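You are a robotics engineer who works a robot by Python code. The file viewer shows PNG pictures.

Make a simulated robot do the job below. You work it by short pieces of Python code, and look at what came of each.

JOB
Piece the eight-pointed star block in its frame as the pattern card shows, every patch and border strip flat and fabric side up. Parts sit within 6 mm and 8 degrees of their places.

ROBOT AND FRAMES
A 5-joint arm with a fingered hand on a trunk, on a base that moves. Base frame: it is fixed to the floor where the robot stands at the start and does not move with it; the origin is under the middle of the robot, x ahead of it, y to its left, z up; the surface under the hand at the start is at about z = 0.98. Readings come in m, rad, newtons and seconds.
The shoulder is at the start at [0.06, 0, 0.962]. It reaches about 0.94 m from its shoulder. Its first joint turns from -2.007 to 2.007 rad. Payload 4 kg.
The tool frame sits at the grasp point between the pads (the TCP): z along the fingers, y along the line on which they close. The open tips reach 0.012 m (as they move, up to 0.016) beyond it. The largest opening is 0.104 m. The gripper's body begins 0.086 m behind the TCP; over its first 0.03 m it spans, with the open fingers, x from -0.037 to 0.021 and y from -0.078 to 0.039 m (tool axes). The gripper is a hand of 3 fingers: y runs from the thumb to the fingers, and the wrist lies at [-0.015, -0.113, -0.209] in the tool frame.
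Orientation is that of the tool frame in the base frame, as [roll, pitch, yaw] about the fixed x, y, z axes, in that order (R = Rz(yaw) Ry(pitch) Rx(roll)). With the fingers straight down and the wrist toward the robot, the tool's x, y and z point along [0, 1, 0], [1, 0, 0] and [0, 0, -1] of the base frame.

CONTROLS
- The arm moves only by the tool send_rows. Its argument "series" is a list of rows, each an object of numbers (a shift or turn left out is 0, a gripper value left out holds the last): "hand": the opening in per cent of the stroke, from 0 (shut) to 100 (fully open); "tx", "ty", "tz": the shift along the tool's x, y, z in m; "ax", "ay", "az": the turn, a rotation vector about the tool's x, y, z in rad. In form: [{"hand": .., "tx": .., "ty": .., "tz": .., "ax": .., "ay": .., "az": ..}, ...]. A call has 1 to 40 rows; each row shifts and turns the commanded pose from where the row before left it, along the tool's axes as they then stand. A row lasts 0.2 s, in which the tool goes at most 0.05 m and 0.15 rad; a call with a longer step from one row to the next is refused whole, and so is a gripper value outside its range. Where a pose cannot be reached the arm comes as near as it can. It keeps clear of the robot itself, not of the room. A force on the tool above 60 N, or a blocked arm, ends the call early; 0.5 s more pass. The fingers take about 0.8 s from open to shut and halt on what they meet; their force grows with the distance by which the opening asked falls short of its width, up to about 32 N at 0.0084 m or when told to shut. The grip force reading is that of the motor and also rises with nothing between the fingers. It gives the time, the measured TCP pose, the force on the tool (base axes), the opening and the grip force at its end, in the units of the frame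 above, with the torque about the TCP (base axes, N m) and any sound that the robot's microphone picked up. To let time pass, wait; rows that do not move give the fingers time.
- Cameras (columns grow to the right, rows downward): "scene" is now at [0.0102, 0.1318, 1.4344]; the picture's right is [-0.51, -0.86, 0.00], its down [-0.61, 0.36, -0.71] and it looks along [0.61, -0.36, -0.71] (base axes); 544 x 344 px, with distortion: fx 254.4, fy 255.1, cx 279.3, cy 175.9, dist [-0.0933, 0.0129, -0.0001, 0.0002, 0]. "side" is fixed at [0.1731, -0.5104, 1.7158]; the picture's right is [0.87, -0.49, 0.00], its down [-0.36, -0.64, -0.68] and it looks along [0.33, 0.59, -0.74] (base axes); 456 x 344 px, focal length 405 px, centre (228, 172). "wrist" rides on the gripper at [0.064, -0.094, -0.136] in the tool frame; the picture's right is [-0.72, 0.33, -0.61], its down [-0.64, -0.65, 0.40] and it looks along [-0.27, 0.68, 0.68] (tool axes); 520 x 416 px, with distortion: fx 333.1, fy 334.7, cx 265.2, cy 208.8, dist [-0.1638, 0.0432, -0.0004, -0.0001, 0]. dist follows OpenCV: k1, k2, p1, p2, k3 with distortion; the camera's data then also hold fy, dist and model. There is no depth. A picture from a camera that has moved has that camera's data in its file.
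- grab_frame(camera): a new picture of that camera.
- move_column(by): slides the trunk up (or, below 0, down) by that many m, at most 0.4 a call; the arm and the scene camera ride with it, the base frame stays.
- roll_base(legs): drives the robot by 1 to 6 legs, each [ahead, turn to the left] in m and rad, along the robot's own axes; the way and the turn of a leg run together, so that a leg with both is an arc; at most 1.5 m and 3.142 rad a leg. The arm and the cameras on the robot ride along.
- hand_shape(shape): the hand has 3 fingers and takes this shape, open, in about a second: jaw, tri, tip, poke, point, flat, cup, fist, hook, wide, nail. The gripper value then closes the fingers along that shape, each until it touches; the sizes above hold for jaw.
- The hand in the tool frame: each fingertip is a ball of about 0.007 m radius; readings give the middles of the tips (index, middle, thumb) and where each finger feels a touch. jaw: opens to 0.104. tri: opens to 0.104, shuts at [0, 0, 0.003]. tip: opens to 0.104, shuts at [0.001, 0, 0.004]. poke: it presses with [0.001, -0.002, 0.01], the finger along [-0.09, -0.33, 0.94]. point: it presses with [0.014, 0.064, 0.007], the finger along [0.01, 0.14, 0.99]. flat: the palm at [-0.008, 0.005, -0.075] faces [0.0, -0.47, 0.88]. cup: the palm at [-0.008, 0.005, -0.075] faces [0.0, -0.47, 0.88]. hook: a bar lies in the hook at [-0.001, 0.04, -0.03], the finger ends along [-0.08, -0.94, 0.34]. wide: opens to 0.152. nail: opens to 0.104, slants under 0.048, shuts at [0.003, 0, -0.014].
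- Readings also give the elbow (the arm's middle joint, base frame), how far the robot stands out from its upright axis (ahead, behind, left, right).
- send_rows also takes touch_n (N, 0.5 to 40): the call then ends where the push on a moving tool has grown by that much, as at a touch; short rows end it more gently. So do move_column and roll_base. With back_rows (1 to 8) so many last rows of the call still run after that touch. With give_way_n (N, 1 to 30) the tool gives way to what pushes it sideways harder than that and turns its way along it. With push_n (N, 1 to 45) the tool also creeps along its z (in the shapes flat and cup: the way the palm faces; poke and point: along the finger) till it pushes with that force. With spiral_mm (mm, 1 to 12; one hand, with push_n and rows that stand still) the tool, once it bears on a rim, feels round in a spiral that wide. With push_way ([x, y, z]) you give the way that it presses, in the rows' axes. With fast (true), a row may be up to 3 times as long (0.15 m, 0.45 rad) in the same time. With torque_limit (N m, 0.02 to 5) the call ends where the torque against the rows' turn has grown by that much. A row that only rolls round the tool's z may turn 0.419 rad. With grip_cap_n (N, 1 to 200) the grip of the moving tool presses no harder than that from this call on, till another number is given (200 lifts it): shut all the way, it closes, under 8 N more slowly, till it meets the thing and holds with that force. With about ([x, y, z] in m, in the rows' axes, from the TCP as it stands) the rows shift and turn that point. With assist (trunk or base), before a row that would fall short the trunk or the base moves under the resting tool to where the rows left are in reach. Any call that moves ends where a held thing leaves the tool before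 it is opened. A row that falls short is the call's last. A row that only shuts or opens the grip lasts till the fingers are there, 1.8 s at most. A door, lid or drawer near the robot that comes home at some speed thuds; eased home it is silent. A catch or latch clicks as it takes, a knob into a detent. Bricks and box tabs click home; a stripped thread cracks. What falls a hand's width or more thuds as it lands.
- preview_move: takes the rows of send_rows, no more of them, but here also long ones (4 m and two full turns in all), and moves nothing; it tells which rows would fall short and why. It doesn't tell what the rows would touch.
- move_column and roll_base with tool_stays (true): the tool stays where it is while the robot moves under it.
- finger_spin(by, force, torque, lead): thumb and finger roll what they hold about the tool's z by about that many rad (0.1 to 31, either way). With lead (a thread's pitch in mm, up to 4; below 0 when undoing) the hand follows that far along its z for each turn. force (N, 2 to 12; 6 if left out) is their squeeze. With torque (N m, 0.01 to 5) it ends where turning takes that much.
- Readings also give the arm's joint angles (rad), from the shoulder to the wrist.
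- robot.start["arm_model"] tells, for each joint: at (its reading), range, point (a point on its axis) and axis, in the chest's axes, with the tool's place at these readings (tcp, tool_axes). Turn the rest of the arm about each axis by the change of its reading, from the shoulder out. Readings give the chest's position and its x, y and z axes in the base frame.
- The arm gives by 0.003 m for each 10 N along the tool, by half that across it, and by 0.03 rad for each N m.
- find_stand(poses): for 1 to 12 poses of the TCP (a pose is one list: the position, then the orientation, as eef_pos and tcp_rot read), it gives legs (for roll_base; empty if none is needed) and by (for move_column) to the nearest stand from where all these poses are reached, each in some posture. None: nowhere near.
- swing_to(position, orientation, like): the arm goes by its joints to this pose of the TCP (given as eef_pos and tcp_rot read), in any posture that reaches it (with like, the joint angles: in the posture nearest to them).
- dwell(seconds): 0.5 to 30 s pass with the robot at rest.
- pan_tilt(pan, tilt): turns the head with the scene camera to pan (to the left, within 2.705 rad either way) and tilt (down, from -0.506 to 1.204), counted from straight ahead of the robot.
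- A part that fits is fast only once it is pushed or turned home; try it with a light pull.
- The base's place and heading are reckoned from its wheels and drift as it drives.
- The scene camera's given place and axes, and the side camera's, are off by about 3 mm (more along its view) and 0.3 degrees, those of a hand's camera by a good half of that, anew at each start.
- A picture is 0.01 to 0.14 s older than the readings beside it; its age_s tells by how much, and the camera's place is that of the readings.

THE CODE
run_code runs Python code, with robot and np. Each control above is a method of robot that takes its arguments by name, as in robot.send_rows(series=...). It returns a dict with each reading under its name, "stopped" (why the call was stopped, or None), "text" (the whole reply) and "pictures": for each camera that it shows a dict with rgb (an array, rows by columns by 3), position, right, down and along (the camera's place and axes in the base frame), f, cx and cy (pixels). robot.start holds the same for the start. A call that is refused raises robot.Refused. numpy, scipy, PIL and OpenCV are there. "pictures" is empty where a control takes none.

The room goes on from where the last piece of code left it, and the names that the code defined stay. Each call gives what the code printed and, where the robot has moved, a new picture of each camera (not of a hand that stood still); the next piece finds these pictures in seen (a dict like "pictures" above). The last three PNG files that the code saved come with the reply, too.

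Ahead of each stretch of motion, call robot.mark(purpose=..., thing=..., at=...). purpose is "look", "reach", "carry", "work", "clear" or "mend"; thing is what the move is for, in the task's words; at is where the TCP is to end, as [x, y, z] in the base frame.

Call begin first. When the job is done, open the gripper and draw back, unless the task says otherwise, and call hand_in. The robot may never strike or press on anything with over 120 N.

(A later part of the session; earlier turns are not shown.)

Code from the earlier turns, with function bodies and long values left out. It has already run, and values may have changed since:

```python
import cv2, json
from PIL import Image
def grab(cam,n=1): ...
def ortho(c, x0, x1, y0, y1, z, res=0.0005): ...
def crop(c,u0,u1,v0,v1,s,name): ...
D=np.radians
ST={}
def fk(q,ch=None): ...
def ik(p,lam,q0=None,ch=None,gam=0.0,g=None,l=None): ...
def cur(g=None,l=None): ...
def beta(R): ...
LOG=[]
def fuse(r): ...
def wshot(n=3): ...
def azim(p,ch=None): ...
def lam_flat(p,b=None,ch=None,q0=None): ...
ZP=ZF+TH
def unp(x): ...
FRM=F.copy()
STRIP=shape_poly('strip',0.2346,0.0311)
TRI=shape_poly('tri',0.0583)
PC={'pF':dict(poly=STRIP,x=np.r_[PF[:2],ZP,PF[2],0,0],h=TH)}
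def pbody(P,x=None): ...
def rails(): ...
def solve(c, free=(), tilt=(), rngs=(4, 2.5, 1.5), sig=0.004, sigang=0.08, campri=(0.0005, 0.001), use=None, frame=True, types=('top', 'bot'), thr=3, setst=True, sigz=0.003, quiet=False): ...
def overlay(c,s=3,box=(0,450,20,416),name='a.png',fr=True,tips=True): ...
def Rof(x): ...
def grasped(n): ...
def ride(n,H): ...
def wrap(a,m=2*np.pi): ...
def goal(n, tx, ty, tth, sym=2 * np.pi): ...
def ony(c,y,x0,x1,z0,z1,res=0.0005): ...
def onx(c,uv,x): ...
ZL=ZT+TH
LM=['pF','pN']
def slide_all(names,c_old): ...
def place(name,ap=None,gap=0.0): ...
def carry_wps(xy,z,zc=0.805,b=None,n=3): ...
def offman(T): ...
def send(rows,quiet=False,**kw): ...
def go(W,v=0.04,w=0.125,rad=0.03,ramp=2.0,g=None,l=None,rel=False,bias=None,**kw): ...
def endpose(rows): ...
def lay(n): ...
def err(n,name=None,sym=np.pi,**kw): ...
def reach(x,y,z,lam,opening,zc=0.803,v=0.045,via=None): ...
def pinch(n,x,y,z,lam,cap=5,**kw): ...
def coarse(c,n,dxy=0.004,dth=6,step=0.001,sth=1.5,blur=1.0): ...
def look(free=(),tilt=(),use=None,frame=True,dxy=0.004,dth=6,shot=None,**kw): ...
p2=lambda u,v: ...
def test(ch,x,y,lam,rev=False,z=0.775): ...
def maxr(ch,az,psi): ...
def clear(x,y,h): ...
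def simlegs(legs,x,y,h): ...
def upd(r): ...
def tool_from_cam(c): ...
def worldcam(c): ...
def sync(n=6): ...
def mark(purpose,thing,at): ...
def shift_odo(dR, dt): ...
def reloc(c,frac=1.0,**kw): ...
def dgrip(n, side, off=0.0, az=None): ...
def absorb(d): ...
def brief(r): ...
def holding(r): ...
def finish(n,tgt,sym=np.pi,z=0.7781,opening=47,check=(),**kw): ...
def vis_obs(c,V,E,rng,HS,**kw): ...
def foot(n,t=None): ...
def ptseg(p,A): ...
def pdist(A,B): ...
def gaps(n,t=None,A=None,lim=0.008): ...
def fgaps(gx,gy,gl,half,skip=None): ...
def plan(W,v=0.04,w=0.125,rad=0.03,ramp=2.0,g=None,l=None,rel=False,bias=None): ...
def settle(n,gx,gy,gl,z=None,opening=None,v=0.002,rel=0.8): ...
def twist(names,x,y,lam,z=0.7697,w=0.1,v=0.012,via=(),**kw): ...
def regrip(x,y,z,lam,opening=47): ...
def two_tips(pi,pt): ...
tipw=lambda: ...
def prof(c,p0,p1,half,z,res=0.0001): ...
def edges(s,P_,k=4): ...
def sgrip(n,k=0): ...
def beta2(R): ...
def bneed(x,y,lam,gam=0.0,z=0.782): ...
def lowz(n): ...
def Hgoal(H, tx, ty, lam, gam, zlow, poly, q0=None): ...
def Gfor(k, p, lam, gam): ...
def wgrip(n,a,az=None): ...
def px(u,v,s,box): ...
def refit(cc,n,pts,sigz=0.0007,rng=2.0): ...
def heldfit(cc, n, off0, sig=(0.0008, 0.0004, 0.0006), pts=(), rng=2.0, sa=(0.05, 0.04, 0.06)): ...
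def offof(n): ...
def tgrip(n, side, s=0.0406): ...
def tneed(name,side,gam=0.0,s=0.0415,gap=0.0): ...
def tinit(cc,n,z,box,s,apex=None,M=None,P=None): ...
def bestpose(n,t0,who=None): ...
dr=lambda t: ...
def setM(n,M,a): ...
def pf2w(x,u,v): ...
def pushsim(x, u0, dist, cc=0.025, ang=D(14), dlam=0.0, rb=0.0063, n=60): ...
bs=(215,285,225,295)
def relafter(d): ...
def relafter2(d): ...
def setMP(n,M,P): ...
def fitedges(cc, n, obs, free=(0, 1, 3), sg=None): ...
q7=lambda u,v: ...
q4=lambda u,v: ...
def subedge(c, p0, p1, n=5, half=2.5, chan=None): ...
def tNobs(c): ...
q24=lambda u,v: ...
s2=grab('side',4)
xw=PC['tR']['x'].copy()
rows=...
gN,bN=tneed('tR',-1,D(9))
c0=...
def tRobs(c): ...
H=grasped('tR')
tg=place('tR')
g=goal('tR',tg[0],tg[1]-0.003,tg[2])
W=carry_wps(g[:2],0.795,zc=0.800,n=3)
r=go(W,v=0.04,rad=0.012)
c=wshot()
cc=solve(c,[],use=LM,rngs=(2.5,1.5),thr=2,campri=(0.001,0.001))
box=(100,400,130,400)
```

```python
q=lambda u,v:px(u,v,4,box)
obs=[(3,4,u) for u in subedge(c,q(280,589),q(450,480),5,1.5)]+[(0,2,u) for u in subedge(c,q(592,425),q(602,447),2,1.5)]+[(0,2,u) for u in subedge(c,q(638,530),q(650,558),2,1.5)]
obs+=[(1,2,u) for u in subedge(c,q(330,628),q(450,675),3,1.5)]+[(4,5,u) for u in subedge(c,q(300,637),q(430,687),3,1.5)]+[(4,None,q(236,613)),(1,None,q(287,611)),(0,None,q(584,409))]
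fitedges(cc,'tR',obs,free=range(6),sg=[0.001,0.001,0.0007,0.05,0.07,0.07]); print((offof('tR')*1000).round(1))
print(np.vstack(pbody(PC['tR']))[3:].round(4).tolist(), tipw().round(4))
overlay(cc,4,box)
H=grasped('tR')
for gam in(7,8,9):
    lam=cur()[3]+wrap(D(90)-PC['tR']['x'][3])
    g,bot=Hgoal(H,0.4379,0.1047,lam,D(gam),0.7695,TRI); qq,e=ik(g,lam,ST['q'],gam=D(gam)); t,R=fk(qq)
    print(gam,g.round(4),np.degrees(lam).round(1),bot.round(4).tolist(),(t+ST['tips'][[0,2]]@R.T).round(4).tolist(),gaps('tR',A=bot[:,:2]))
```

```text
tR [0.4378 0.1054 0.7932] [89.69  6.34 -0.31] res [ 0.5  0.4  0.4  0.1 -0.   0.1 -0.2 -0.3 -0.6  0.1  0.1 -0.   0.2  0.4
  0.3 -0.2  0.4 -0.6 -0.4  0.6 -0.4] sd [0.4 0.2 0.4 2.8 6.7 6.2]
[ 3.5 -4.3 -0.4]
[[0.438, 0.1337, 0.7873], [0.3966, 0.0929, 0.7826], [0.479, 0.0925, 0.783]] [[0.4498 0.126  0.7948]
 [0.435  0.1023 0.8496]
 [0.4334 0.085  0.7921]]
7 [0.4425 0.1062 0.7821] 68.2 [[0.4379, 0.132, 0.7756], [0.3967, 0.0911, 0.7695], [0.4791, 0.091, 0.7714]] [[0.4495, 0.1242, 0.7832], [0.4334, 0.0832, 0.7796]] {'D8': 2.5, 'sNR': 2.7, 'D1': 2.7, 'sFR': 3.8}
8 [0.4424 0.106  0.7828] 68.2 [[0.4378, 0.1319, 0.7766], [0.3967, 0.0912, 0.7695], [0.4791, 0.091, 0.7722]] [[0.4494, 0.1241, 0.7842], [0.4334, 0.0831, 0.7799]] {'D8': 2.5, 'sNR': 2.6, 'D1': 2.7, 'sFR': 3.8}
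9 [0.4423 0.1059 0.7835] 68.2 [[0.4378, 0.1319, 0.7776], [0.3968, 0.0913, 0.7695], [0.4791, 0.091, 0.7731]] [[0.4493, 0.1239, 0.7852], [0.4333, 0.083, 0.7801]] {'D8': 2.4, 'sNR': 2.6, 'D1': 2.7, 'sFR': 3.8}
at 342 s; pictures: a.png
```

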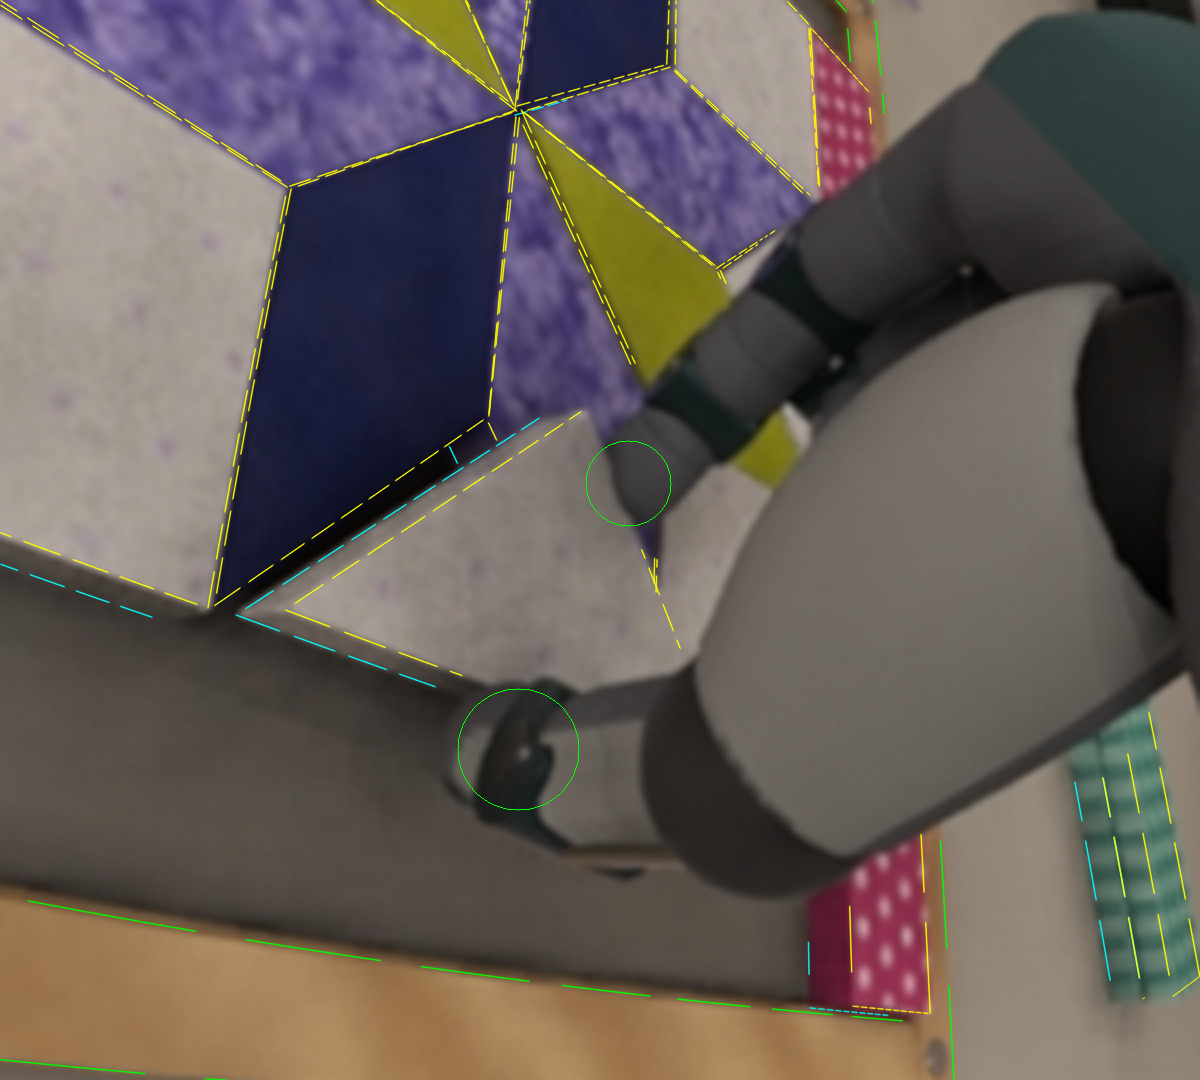

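```python
gam=D(9.5)
g,bot=Hgoal(H,0.4378,0.1047,lam,gam,0.7702,TRI); print(g.round(4),bot.round(4).tolist())
r=go([(g[0],g[1],g[2]+0.004,lam,None,gam),(g[0],g[1],g[2],lam,None,gam)],v=0.008,ramp=1.5,rad=0.003,rel=1.0)
c=wshot(); ride('tR',H); cc=solve(c,[],use=LM,rngs=(2.5,1.5),thr=2,campri=(0.001,0.001)); ride('tR',H)
bot=pbody(PC['tR'])[1]; print(bot.round(4).tolist(),tipw().round(4),gaps('tR',A=bot[:,:2]))
overlay(cc,4,box)
```

```text
[0.4421 0.1058 0.7845] [[0.4377, 0.1318, 0.7788], [0.3967, 0.0913, 0.7702], [0.479, 0.0909, 0.7742]]
t=343.4 stop=None G=[0.4424 0.106  0.7835] lam=68.23 gam=9.65 beta=-16.0 F=[0.9, -0.5, 0.7] gap=0.0313 gf=2.9 idx=[0.0005 0.019  0.0042] th=[-0.0015 -0.0254  0.0037] chestz=1.21
    {'touch': [[0.0022, 0.0156, 0.0038], None, [0.0024, -0.0187, 0.003]]}
    cmd-act [-1.3  1.6  2.3] [1.3 3.9 0. ]
cam corr [-0.   0.1 -0.3 -1.   0.9 -1. ] frame pts 107
[[0.438, 0.1321, 0.7775], [0.397, 0.0916, 0.7688], [0.4793, 0.0912, 0.773]] [[0.4494 0.1241 0.7852]
 [0.4321 0.0976 0.8379]
 [0.4347 0.0826 0.7788]] {'D8': 2.3, 'sNR': 2.5, 'D1': 2.4, 'sFR': 3.5}
at 343 s; pictures: scene, wrist, side, a.png
```

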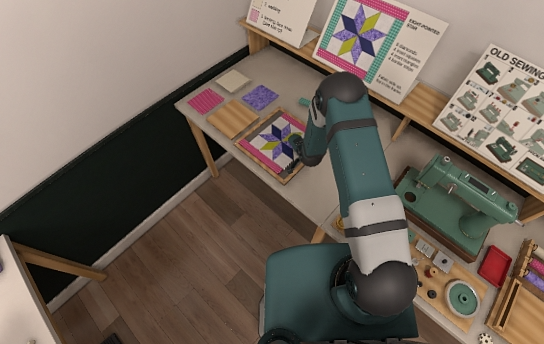

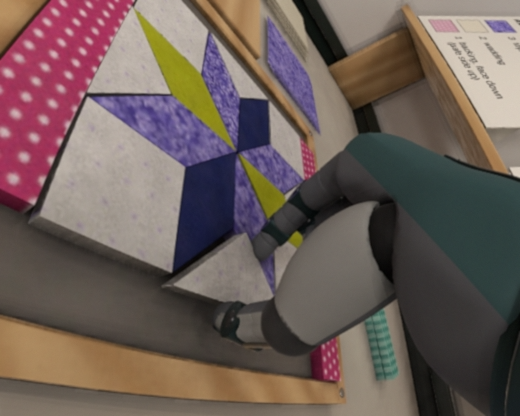

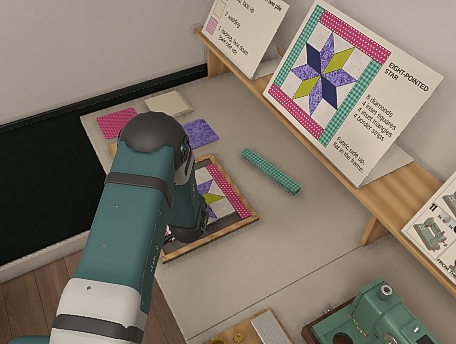

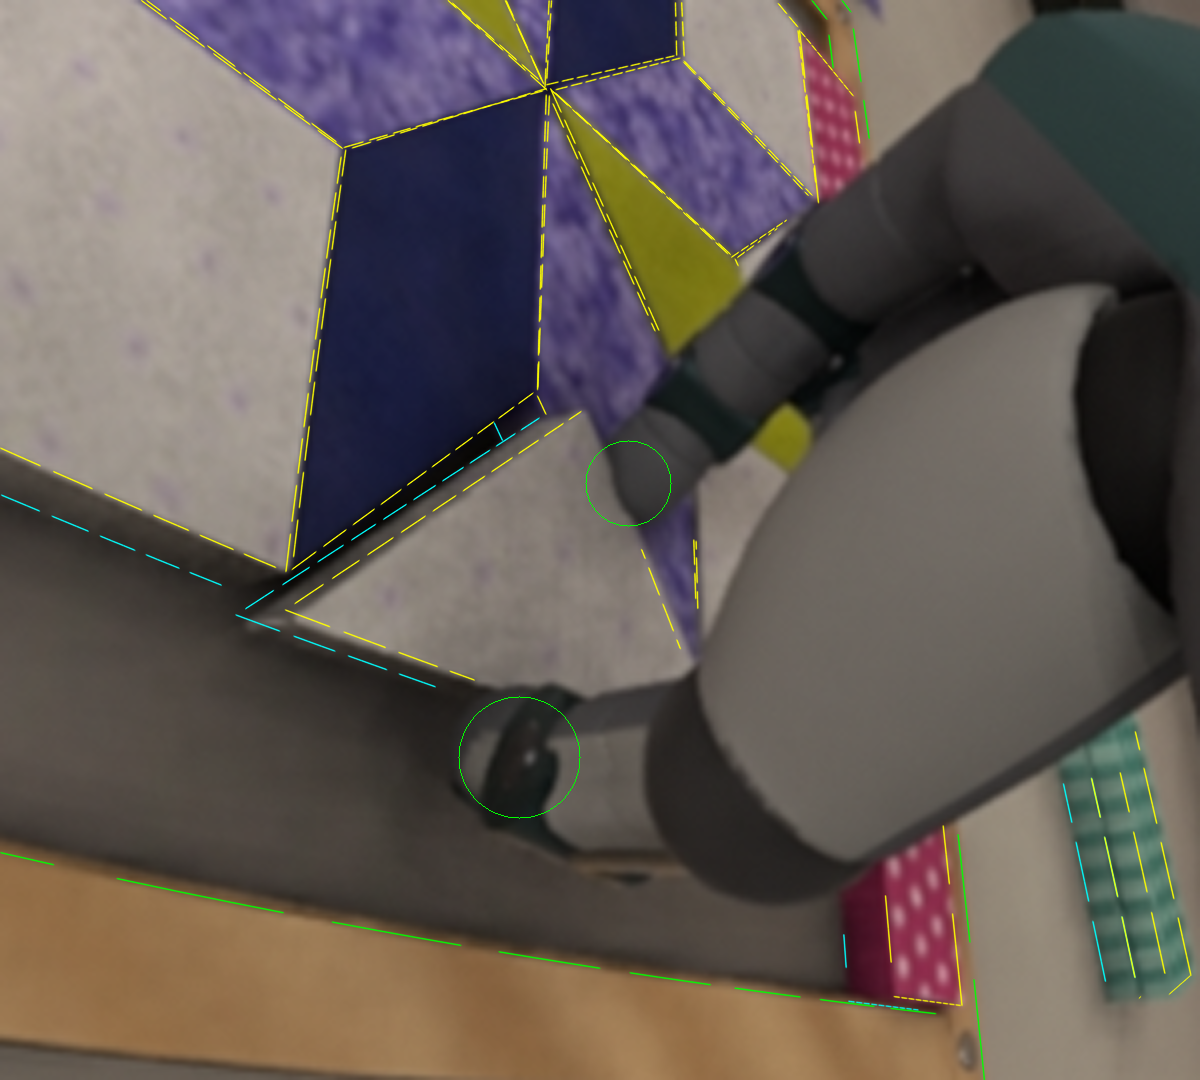

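```python
c0=cur()
rows=plan([(c0[0],c0[1],c0[2]+0.001,c0[3],38,c0[4])],v=0.004,ramp=1,rel=1.0)['rows']
r=send(rows+[{},{}])
PC['tR']['x']=np.array([0.4380,0.1040,ZP,D(90),0,0])
c=wshot(); cc=solve(c,[],use=LM,rngs=(2.5,1.5),thr=2,campri=(0.001,0.001))
print(tipw().round(4))
overlay(cc,4,box); crop(c,*box,4,'b.png')
```

```text
t=344.5 stop=None G=[0.4423 0.1063 0.7851] lam=68.26 gam=9.65 beta=-15.9 F=[0.6, -0.9, -0.1] gap=0.0393 gf=0.0 idx=[0.0004 0.0257 0.0041] th=[-0.0015 -0.0276  0.003 ] chestz=1.21
    {'mean force': [-0.03, 0.2, -0.04]}
    cmd-act [-1.2  1.3  1.7] [ 1.9  5.3 -0.2]
cam corr [ 0.3 -0.1  0.2 -0.8  0.6 -1.3] frame pts 109
[[0.4521 0.1302 0.7884]
 [0.433  0.098  0.8384]
 [0.4339 0.0806 0.7811]]
at 344 s; pictures: scene, wrist, side, a.png, b.png
```

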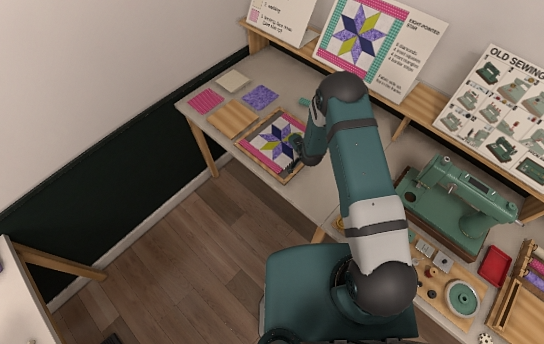

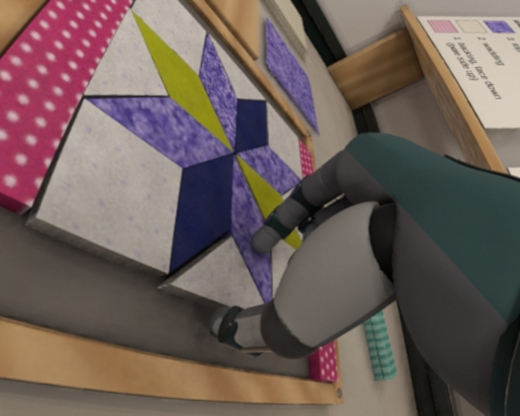

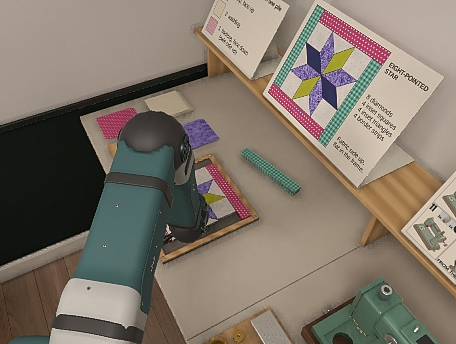

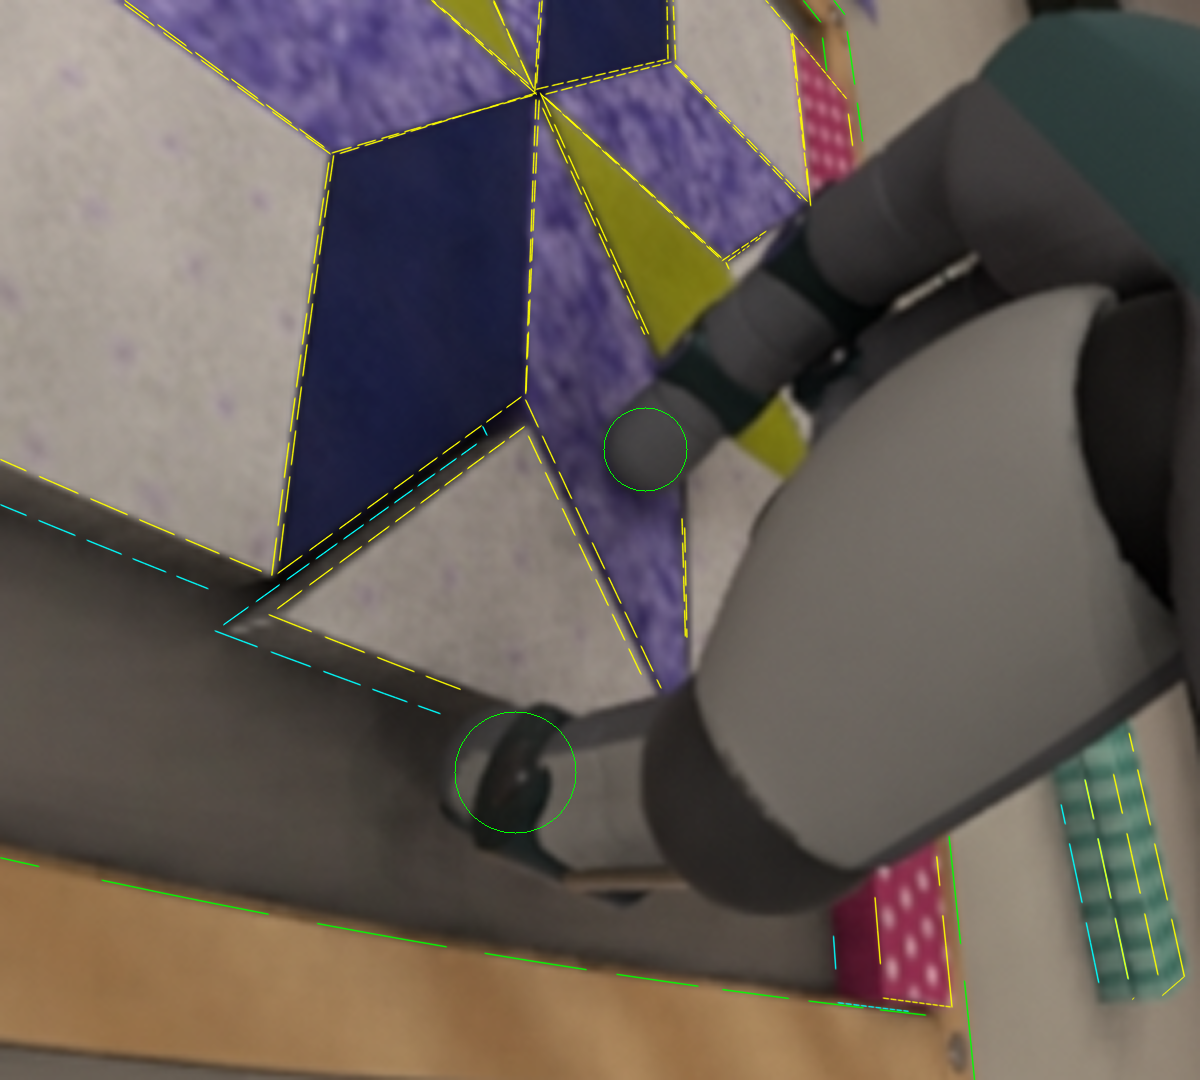

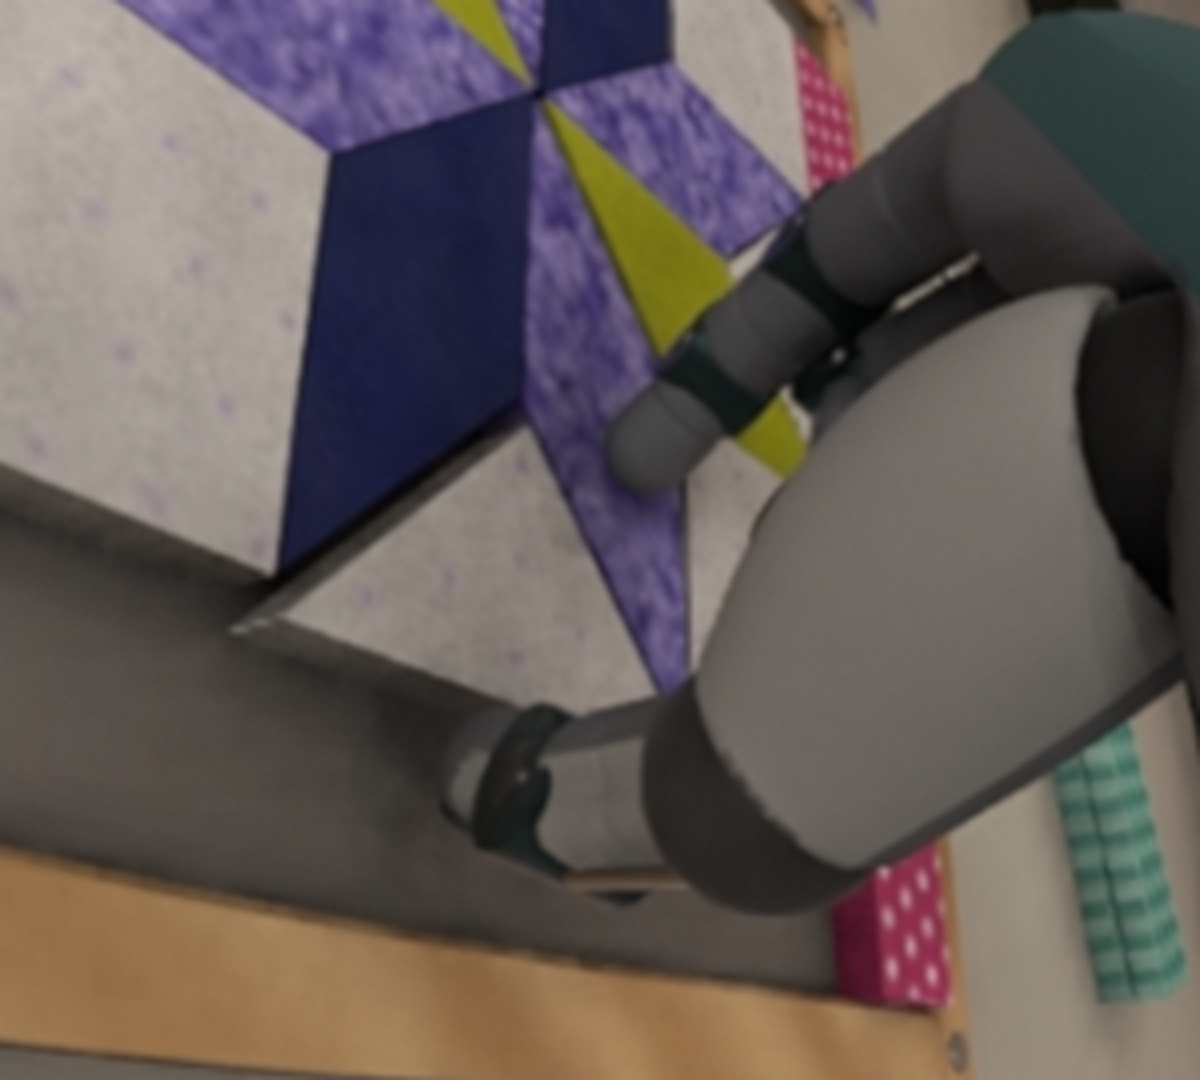

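```python
mark('work','push the last triangle home',[0.447,0.114,0.784])
c0=cur(); gt=ST['tips'][2].copy(); th=tipw()[2]
r=go([(0.4385,0.0820,0.7802,c0[3],None,c0[4]),(0.4385,0.0882,0.7802,c0[3],None,c0[4])],v=0.004,ramp=1.2,rad=0.001,g=gt,rel=1.0)
PC['tR']['x']=np.array([0.4380,0.1086,ZP,D(90),0,0])
c=wshot(); cc=solve(c,[],use=LM,rngs=(2.5,1.5),thr=2,campri=(0.001,0.001))
print(tipw().round(4))
overlay(cc,4,box); crop(c,*box,4,'b.png')
```

```text
t=345.6 stop=None G=[0.4462 0.1136 0.7851] lam=68.30 gam=9.68 beta=-15.9 F=[-0.1, 0.1, 0.1] gap=0.0395 gf=0.2 idx=[-0.0001  0.0273  0.0048] th=[ 0.0005 -0.028   0.0026] chestz=1.21
    cmd-act [-0.4  1.5  0.8] [ 2.5  8.2 -0.5]
cam corr [-0.1 -0.7 -0.3 -0.7  0.8 -1.1] frame pts 109
[[0.4569 0.1383 0.7877]
 [0.4373 0.1037 0.8344]
 [0.4355 0.0878 0.7804]]
at 346 s; pictures: scene, wrist, side, a.png, b.png
```

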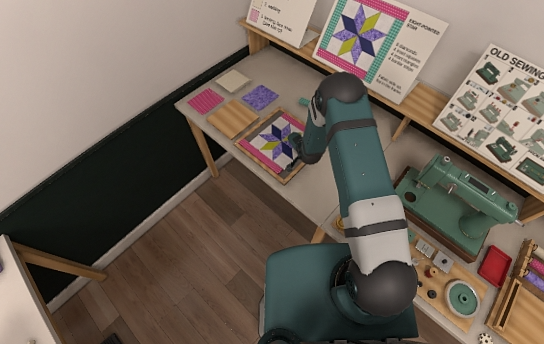

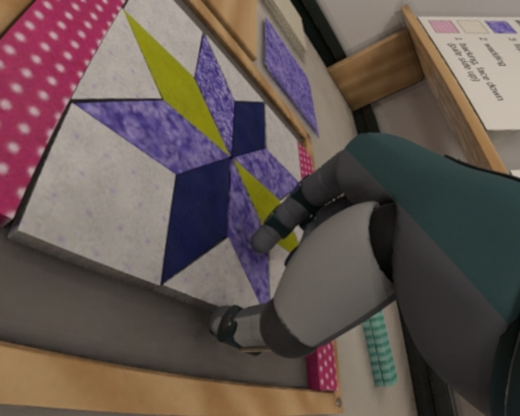

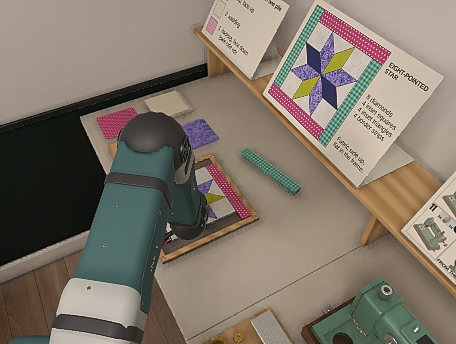

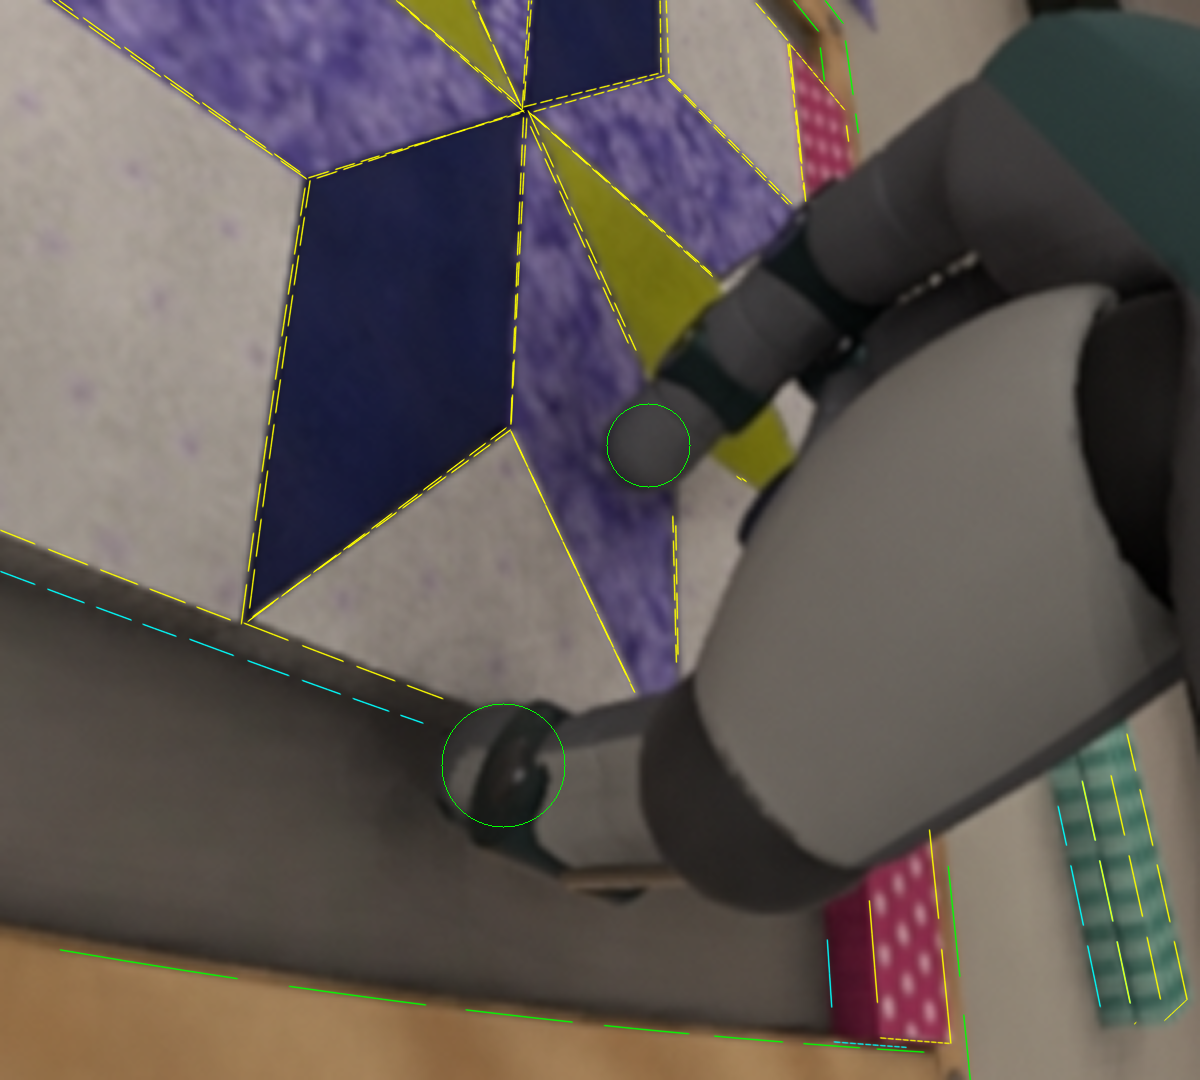

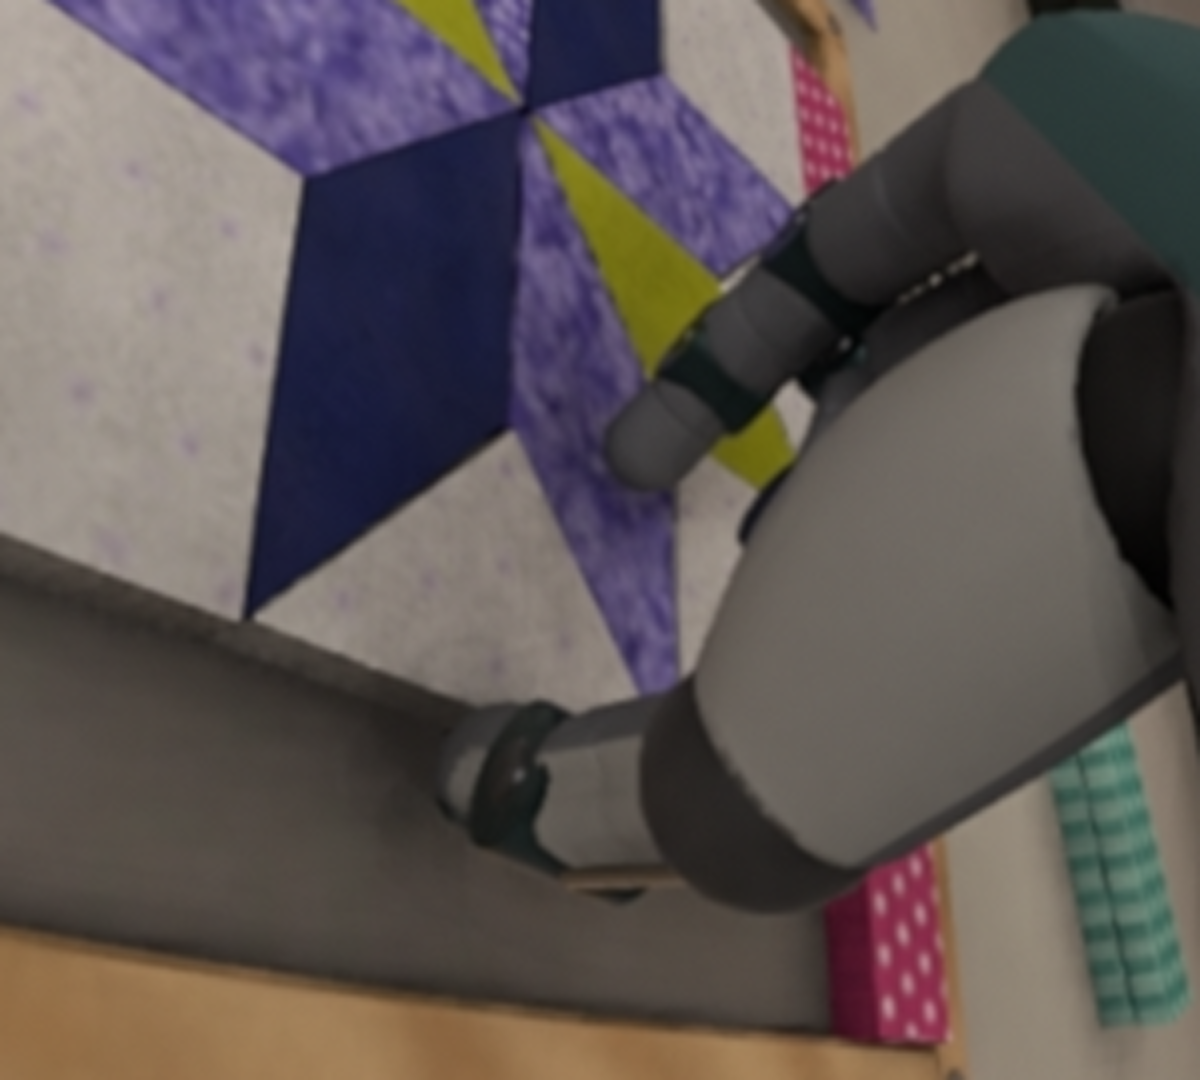

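```python
PC['tR']['x'][:2]=[0.4381,0.1089]; LM.append('tR')
x=PC['teal_t']['x']; print(STRIP, PC['teal_t']['poly'])
hd=np.arctan2(ST['cR'][1,0],ST['cR'][0,0])
for d in(0,0.02,0.04,0.06,0.08):
    p=x[:2]+d*dr(x[3]); az=azim(p)
    for z in(0.795,0.770):
        qq,e=ik(np.r_[p,z],x[3]+np.pi/2,np.array([hd-az,0.9,1.8,-0.2,az-x[3]-np.pi/2])); print(d,z,p.round(3),qq.round(2),round(e,4),round(beta(fk(qq)[1]),1))
print([ (j.get('range')) for j in robot.start['arm_model']['joints']] if 'joints' in robot.start['arm_model'] else robot.start['arm_model'])
print(rails()[0], FRM)
s2=grab('side',4); o=ortho(s2,0.28,0.90,-0.32,0.40,0.760,0.0007); 
for xx in np.arange(0.3,0.9,0.1): cv2.line(o,(0,int((0.90-xx)/0.0007)),(20,int((0.90-xx)/0.0007)),(255,0,0),1)
for yy in np.arange(-0.3,0.4,0.1): cv2.line(o,(int((0.40-yy)/0.0007),0),(int((0.40-yy)/0.0007),20),(255,0,0),1)
Image.fromarray(o).save('a.png')
```

```text
[[ 0.1173   0.01555]
 [-0.1173   0.01555]
 [-0.1173  -0.01555]
 [ 0.1173  -0.01555]] [[ 0.1173   0.01555]
 [-0.1173   0.01555]
 [-0.1173  -0.01555]
 [ 0.1173  -0.01555]]
0 0.795 [0.718 0.189] [0.07 1.79 0.21 0.34 0.59] 0.0933 23.5
0 0.77 [0.718 0.189] [0.07 1.83 0.21 0.28 0.6 ] 0.1279 24.5
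0.02 0.795 [0.722 0.17 ] [0.09 1.79 0.21 0.37 0.55] 0.0667 21.4
0.02 0.77 [0.722 0.17 ] [0.09 1.83 0.21 0.31 0.56] 0.1003 22.3
0.04 0.795 [0.727 0.15 ] [0.12 1.78 0.21 0.4  0.51] 0.0416 19.3
0.04 0.77 [0.727 0.15 ] [0.12 1.82 0.21 0.34 0.52] 0.0744 20.2
0.06 0.795 [0.731 0.131] [0.14 1.78 0.21 0.43 0.48] 0.0181 17.5
0.06 0.77 [0.731 0.131] [0.14 1.82 0.21 0.37 0.49] 0.0502 18.3
0.08 0.795 [0.736 0.111] [0.16 1.72 0.32 0.4  0.44] 0.0 15.8
0.08 0.77 [0.736 0.111] [0.16 1.81 0.21 0.4  0.45] 0.0275 16.5
{'at': [-0.00454, 0.36233, 0.0, 1.41878, -0.00017, 0.71471, 0.00367], 'range': [[-1.95477, 1.95477], [-0.31416, 2.70526], [0.0, 0.0], [0.03491, 2.56563], [0.0, 0.0], [-2.00713, 2.00713], [-3.00197, 3.00197]], 'point': [[0.06, -0.0001, -0.0999], [0.06, -0.0001, 0.0001], [0.096, 0.0001, 0.0953], [0.2152, 0.0006, 0.3042], [0.334, 0.0011, 0.317], [0.5698, 0.0022, 0.2667], [0.6119, 0.0024, 0.2108]], 'axis': [[0.0, 0.0001, -1.0], [-0.0045, 1.0, 0.0001], [0.0, 0.0, 0.0], [-0.0045, 1.0, 0.0001], [0.0, 0.0, 0.0], [-0.0045, 1.0, 0.0001], [0.6019, 0.0028, -0.7986]], 'slides': [False, False, False, False, False, False, False], 'tcp': [0.6833, 0.018, 0.0576], 'tool_axes': [[-0.0016, 1.0, 0.0023], [1.0, 0.0016, 0.0001], [0.0001, 0.0023, -1.0]]}
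(array([[0.58849966, 0.34564877, 0.7733    ],
       [0.5734997 , 0.34568464, 0.7733    ],
       [0.57278273, 0.04587992, 0.7733    ],
       [0.58778269, 0.04584404, 0.7733    ]]), array([[0.58849966, 0.34564877, 0.7603    ],
       [0.5734997 , 0.34568464, 0.7603    ],
       [0.57278273, 0.04587992, 0.7603    ],
       [0.58778269, 0.04584404, 0.7603    ]])) [ 0.43823881  0.19610489 -0.00239145  0.26880559  0.77196423  0.01595323
  0.77363424  0.00115047]
at 346 s; pictures: a.png
```

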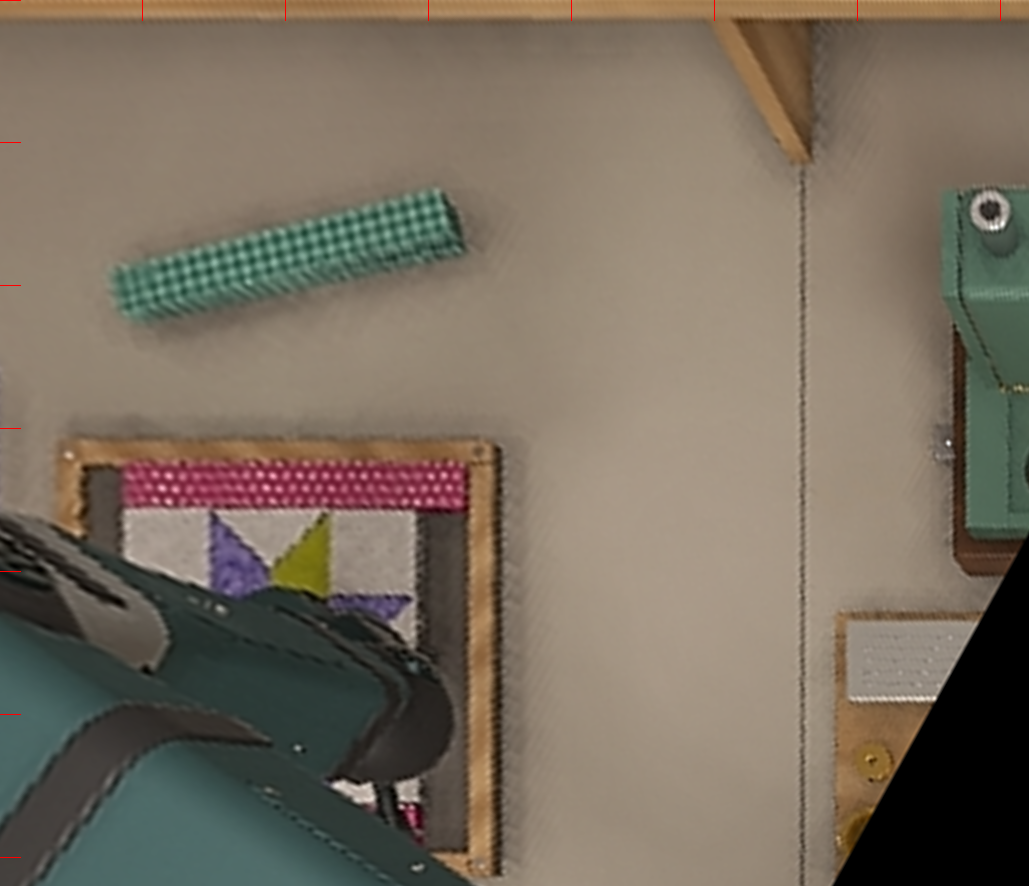

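```python
print({k:v for k,v in ST['r'].items() if k not in('text','pictures')})
for dz in(0.06,0.09,0.12,0.15,0.18):
    ch=(ST['cp']-[0,0,dz],ST['cR']); out=[]
    for p,lam,z in [(x[:2],13,0.770),(x[:2]+0.04*dr(x[3]),13,0.770),(x[:2]+0.06*dr(x[3]),13,0.770),((0.454,0.314),90,0.785),((0.4227,0.078),90,0.785),((0.57,-0.07),68,0.77)]:
        az=azim(p); qq,e=ik(np.r_[p,z],D(lam),np.array([hd-az,0.9,1.8,-0.2,az-D(lam)]),ch); out.append((qq[1:4].round(2).tolist(),round(e,3),round(beta(fk(qq,ch)[1]),1)))
    print(dz); [print('    ',o_) for o_ in out]
```

```text
{'stopped': None, 't': 345.6, 'eef_pos': [0.4546, 0.1089, 0.7874], 'tcp_rot': [2.967, 0.27, 2.718], 'force': [-0.1, 0.1, 0.1], 'wrist_torque': [-0.01, 0.02, 0.01], 'finger_gap': 0.0395, 'gripper_force': 0.2, 'shape': 'tip', 'fingertips': [[-0.0001, 0.0273, 0.0048], [-0.0092, -0.0038, -0.0473], [0.0005, -0.028, 0.0026]], 'joint angles': [-0.166, 1.159, 0.0, 1.787, 0.0, -0.66, -0.361], 'elbow': [0.2955, -0.0953, 1.3126], "joints allow a turn about the tool's z of": [0.0, 0.0], 'trunk travel left (down, up)': [-0.724, 0.266], 'robot x, y, heading': [0.0509, -0.3911, 0.738], 'stands out': [0.674, 0.286, 0.326, 0.326], 'chest position': [0.0506, -0.3906, 1.21], 'chest axes': [[0.7405, 0.672, 0.0], [-0.672, 0.7405, -0.0002], [-0.0001, 0.0001, 1.0]], 'head pan, tilt': [0.0, 1.051], 'stops so far': 3}
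0.06
     ([1.74, 0.21, 0.42], np.float64(0.053), np.float64(22.3))
     ([1.73, 0.21, 0.49], np.float64(0.003), np.float64(18.3))
     ([1.6, 0.46, 0.38], np.float64(0.0), np.float64(17.0))
     ([1.31, 1.02, 0.06], np.float64(0.0), np.float64(-24.1))
     ([0.96, 2.04, -0.71], np.float64(0.0), np.float64(-34.1))
     ([1.01, 1.96, -0.68], np.float64(0.0), np.float64(-34.0))
0.09
     ([1.69, 0.21, 0.49], np.float64(0.025), np.float64(21.4))
     ([1.55, 0.48, 0.4], np.float64(0.0), np.float64(18.2))
     ([1.49, 0.59, 0.36], np.float64(0.0), np.float64(17.0))
     ([1.24, 1.07, 0.08], np.float64(0.0), np.float64(-24.1))
     ([0.87, 2.08, -0.66], np.float64(0.0), np.float64(-34.1))
     ([0.93, 2.01, -0.64], np.float64(0.0), np.float64(-34.0))
0.12
     ([1.64, 0.21, 0.55], np.float64(0.003), np.float64(20.6))
     ([1.45, 0.59, 0.39], np.float64(0.0), np.float64(18.2))
     ([1.41, 0.68, 0.36], np.float64(0.0), np.float64(17.0))
     ([1.17, 1.11, 0.11], np.float64(0.0), np.float64(-24.1))
     ([0.78, 2.12, -0.61], np.float64(0.0), np.float64(-34.1))
     ([0.84, 2.05, -0.59], np.float64(0.0), np.float64(-34.0))
0.15
     ([1.49, 0.43, 0.5], np.float64(0.0), np.float64(20.5))
     ([1.37, 0.66, 0.4], np.float64(0.0), np.float64(18.2))
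     ([1.33, 0.73, 0.38], np.float64(0.0), np.float64(17.0))
     ([1.11, 1.13, 0.14], np.float64(0.0), np.float64(-24.1))
     ([0.69, 2.15, -0.55], np.float64(0.0), np.float64(-34.1))
     ([0.76, 2.08, -0.54], np.float64(0.0), np.float64(-34.0))
0.18
     ([1.41, 0.51, 0.5], np.float64(0.0), np.float64(20.5))
     ([1.31, 0.7, 0.43], np.float64(0.0), np.float64(18.2))
     ([1.27, 0.77, 0.4], np.float64(0.0), np.float64(17.0))
     ([1.05, 1.15, 0.18], np.float64(0.0), np.float64(-24.1))
     ([0.61, 2.17, -0.48], np.float64(0.0), np.float64(-34.1))
     ([0.67, 2.1, -0.48], np.float64(0.0), np.float64(-34.0))
at 346 s; pictures: none, as the robot has not moved
```

```python
gp=x[:2]+0.04*dr(x[3])
mark('reach','teal border strips',[gp[0],gp[1],0.770])
c0=cur()
W=[(c0[0],c0[1]-0.003,0.795,c0[3],None,c0[4]),(c0[0]+0.015,c0[1]-0.002,0.808,c0[3]-D(4),47,D(4)),(0.645,0.137,0.808,D(20))]
r=go(W,v=0.04,rad=0.012)
r=robot.move_column(by=-0.11,tool_stays=True); LOG.append(r['text']); fuse(r); brief(r); sync()
c=wshot(); overlay(c,2,(0,520,0,416))
```

```text
t=348.3 stop=None G=[0.6472 0.1381 0.8069] lam=20.13 gam=0.03 beta=14.5 F=[-0.2, 0.0, 0.2] gap=0.0473 gf=0.0 idx=[-0.0002  0.0315  0.0041] th=[ 0.0006 -0.0322  0.0035] chestz=1.21
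    cmd-act [-2.   0.1  1.5] [ 1.7  1.2 -2.3]
t=350.6 stop=None G=[0.6467 0.1384 0.8071] lam=20.15 gam=0.09 beta=14.5 F=[0.2, -0.6, 0.4] gap=0.0473 gf=0.0 idx=[-0.0002  0.0315  0.0041] th=[ 0.0006 -0.0322  0.0035] chestz=1.0999
cmd-actual [ 0.5 -0.3  0. ] [-0.8  1.6 -1.6] rms 0.57
at 351 s; pictures: scene, wrist, side, a.png
```

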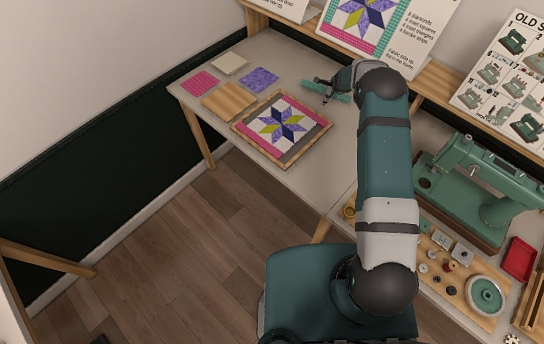

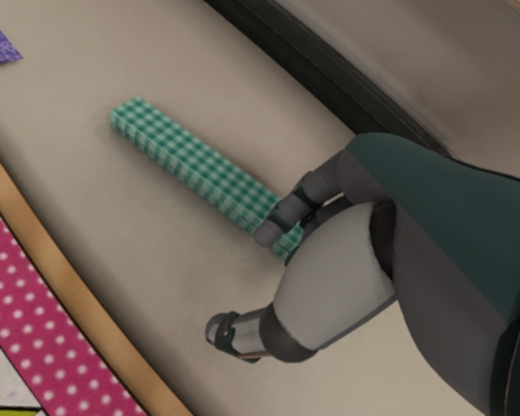

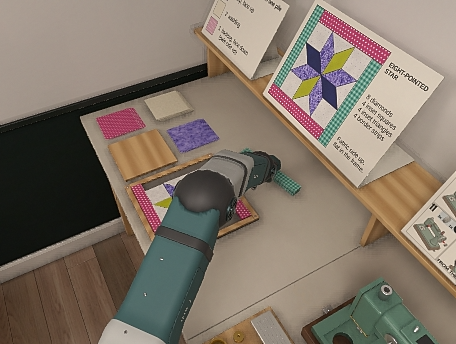

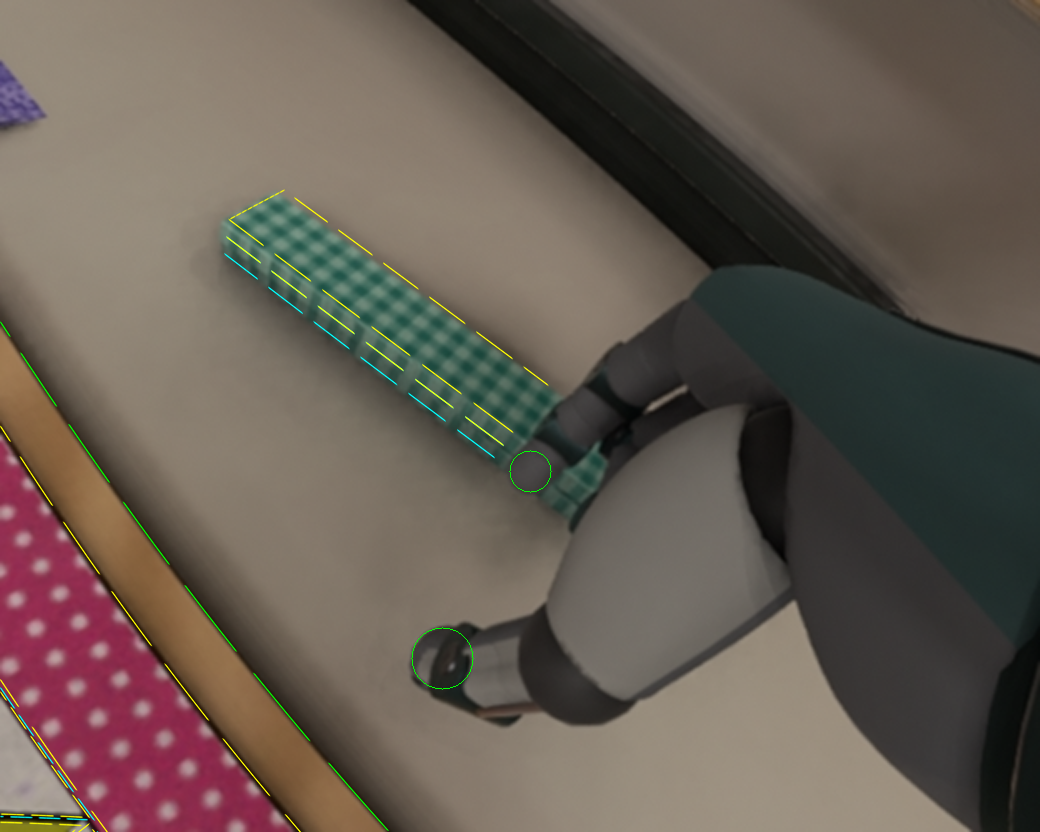

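```python
for n in('teal_t','teal_l'): PC[n]['x'][:2]+=[-0.003,-0.0005]
x=PC['teal_t']['x']; gp=x[:2]+0.04*dr(x[3]); lam=x[3]+np.pi/2
r=go([(gp[0]-0.008,gp[1]-0.002,0.798,lam+D(1)),(gp[0],gp[1],0.792,lam)],v=0.035,rad=0.006)
c=wshot(); overlay(c,3,(0,400,100,416)); crop(c,0,400,100,416,3,'b.png')
```

```text
t=351.9 stop=None G=[0.7219 0.1513 0.7919] lam=13.26 gam=-0.18 beta=18.1 F=[-0.2, -1.5, 0.5] gap=0.0473 gf=0.1 idx=[-0.0002  0.0315  0.0041] th=[ 0.0006 -0.0322  0.0035] chestz=1.1
    cmd-act [ 2.3 -0.5  0.5] [ 2.  -2.8 -4.5]
at 352 s; pictures: scene, wrist, side, a.png, b.png
```

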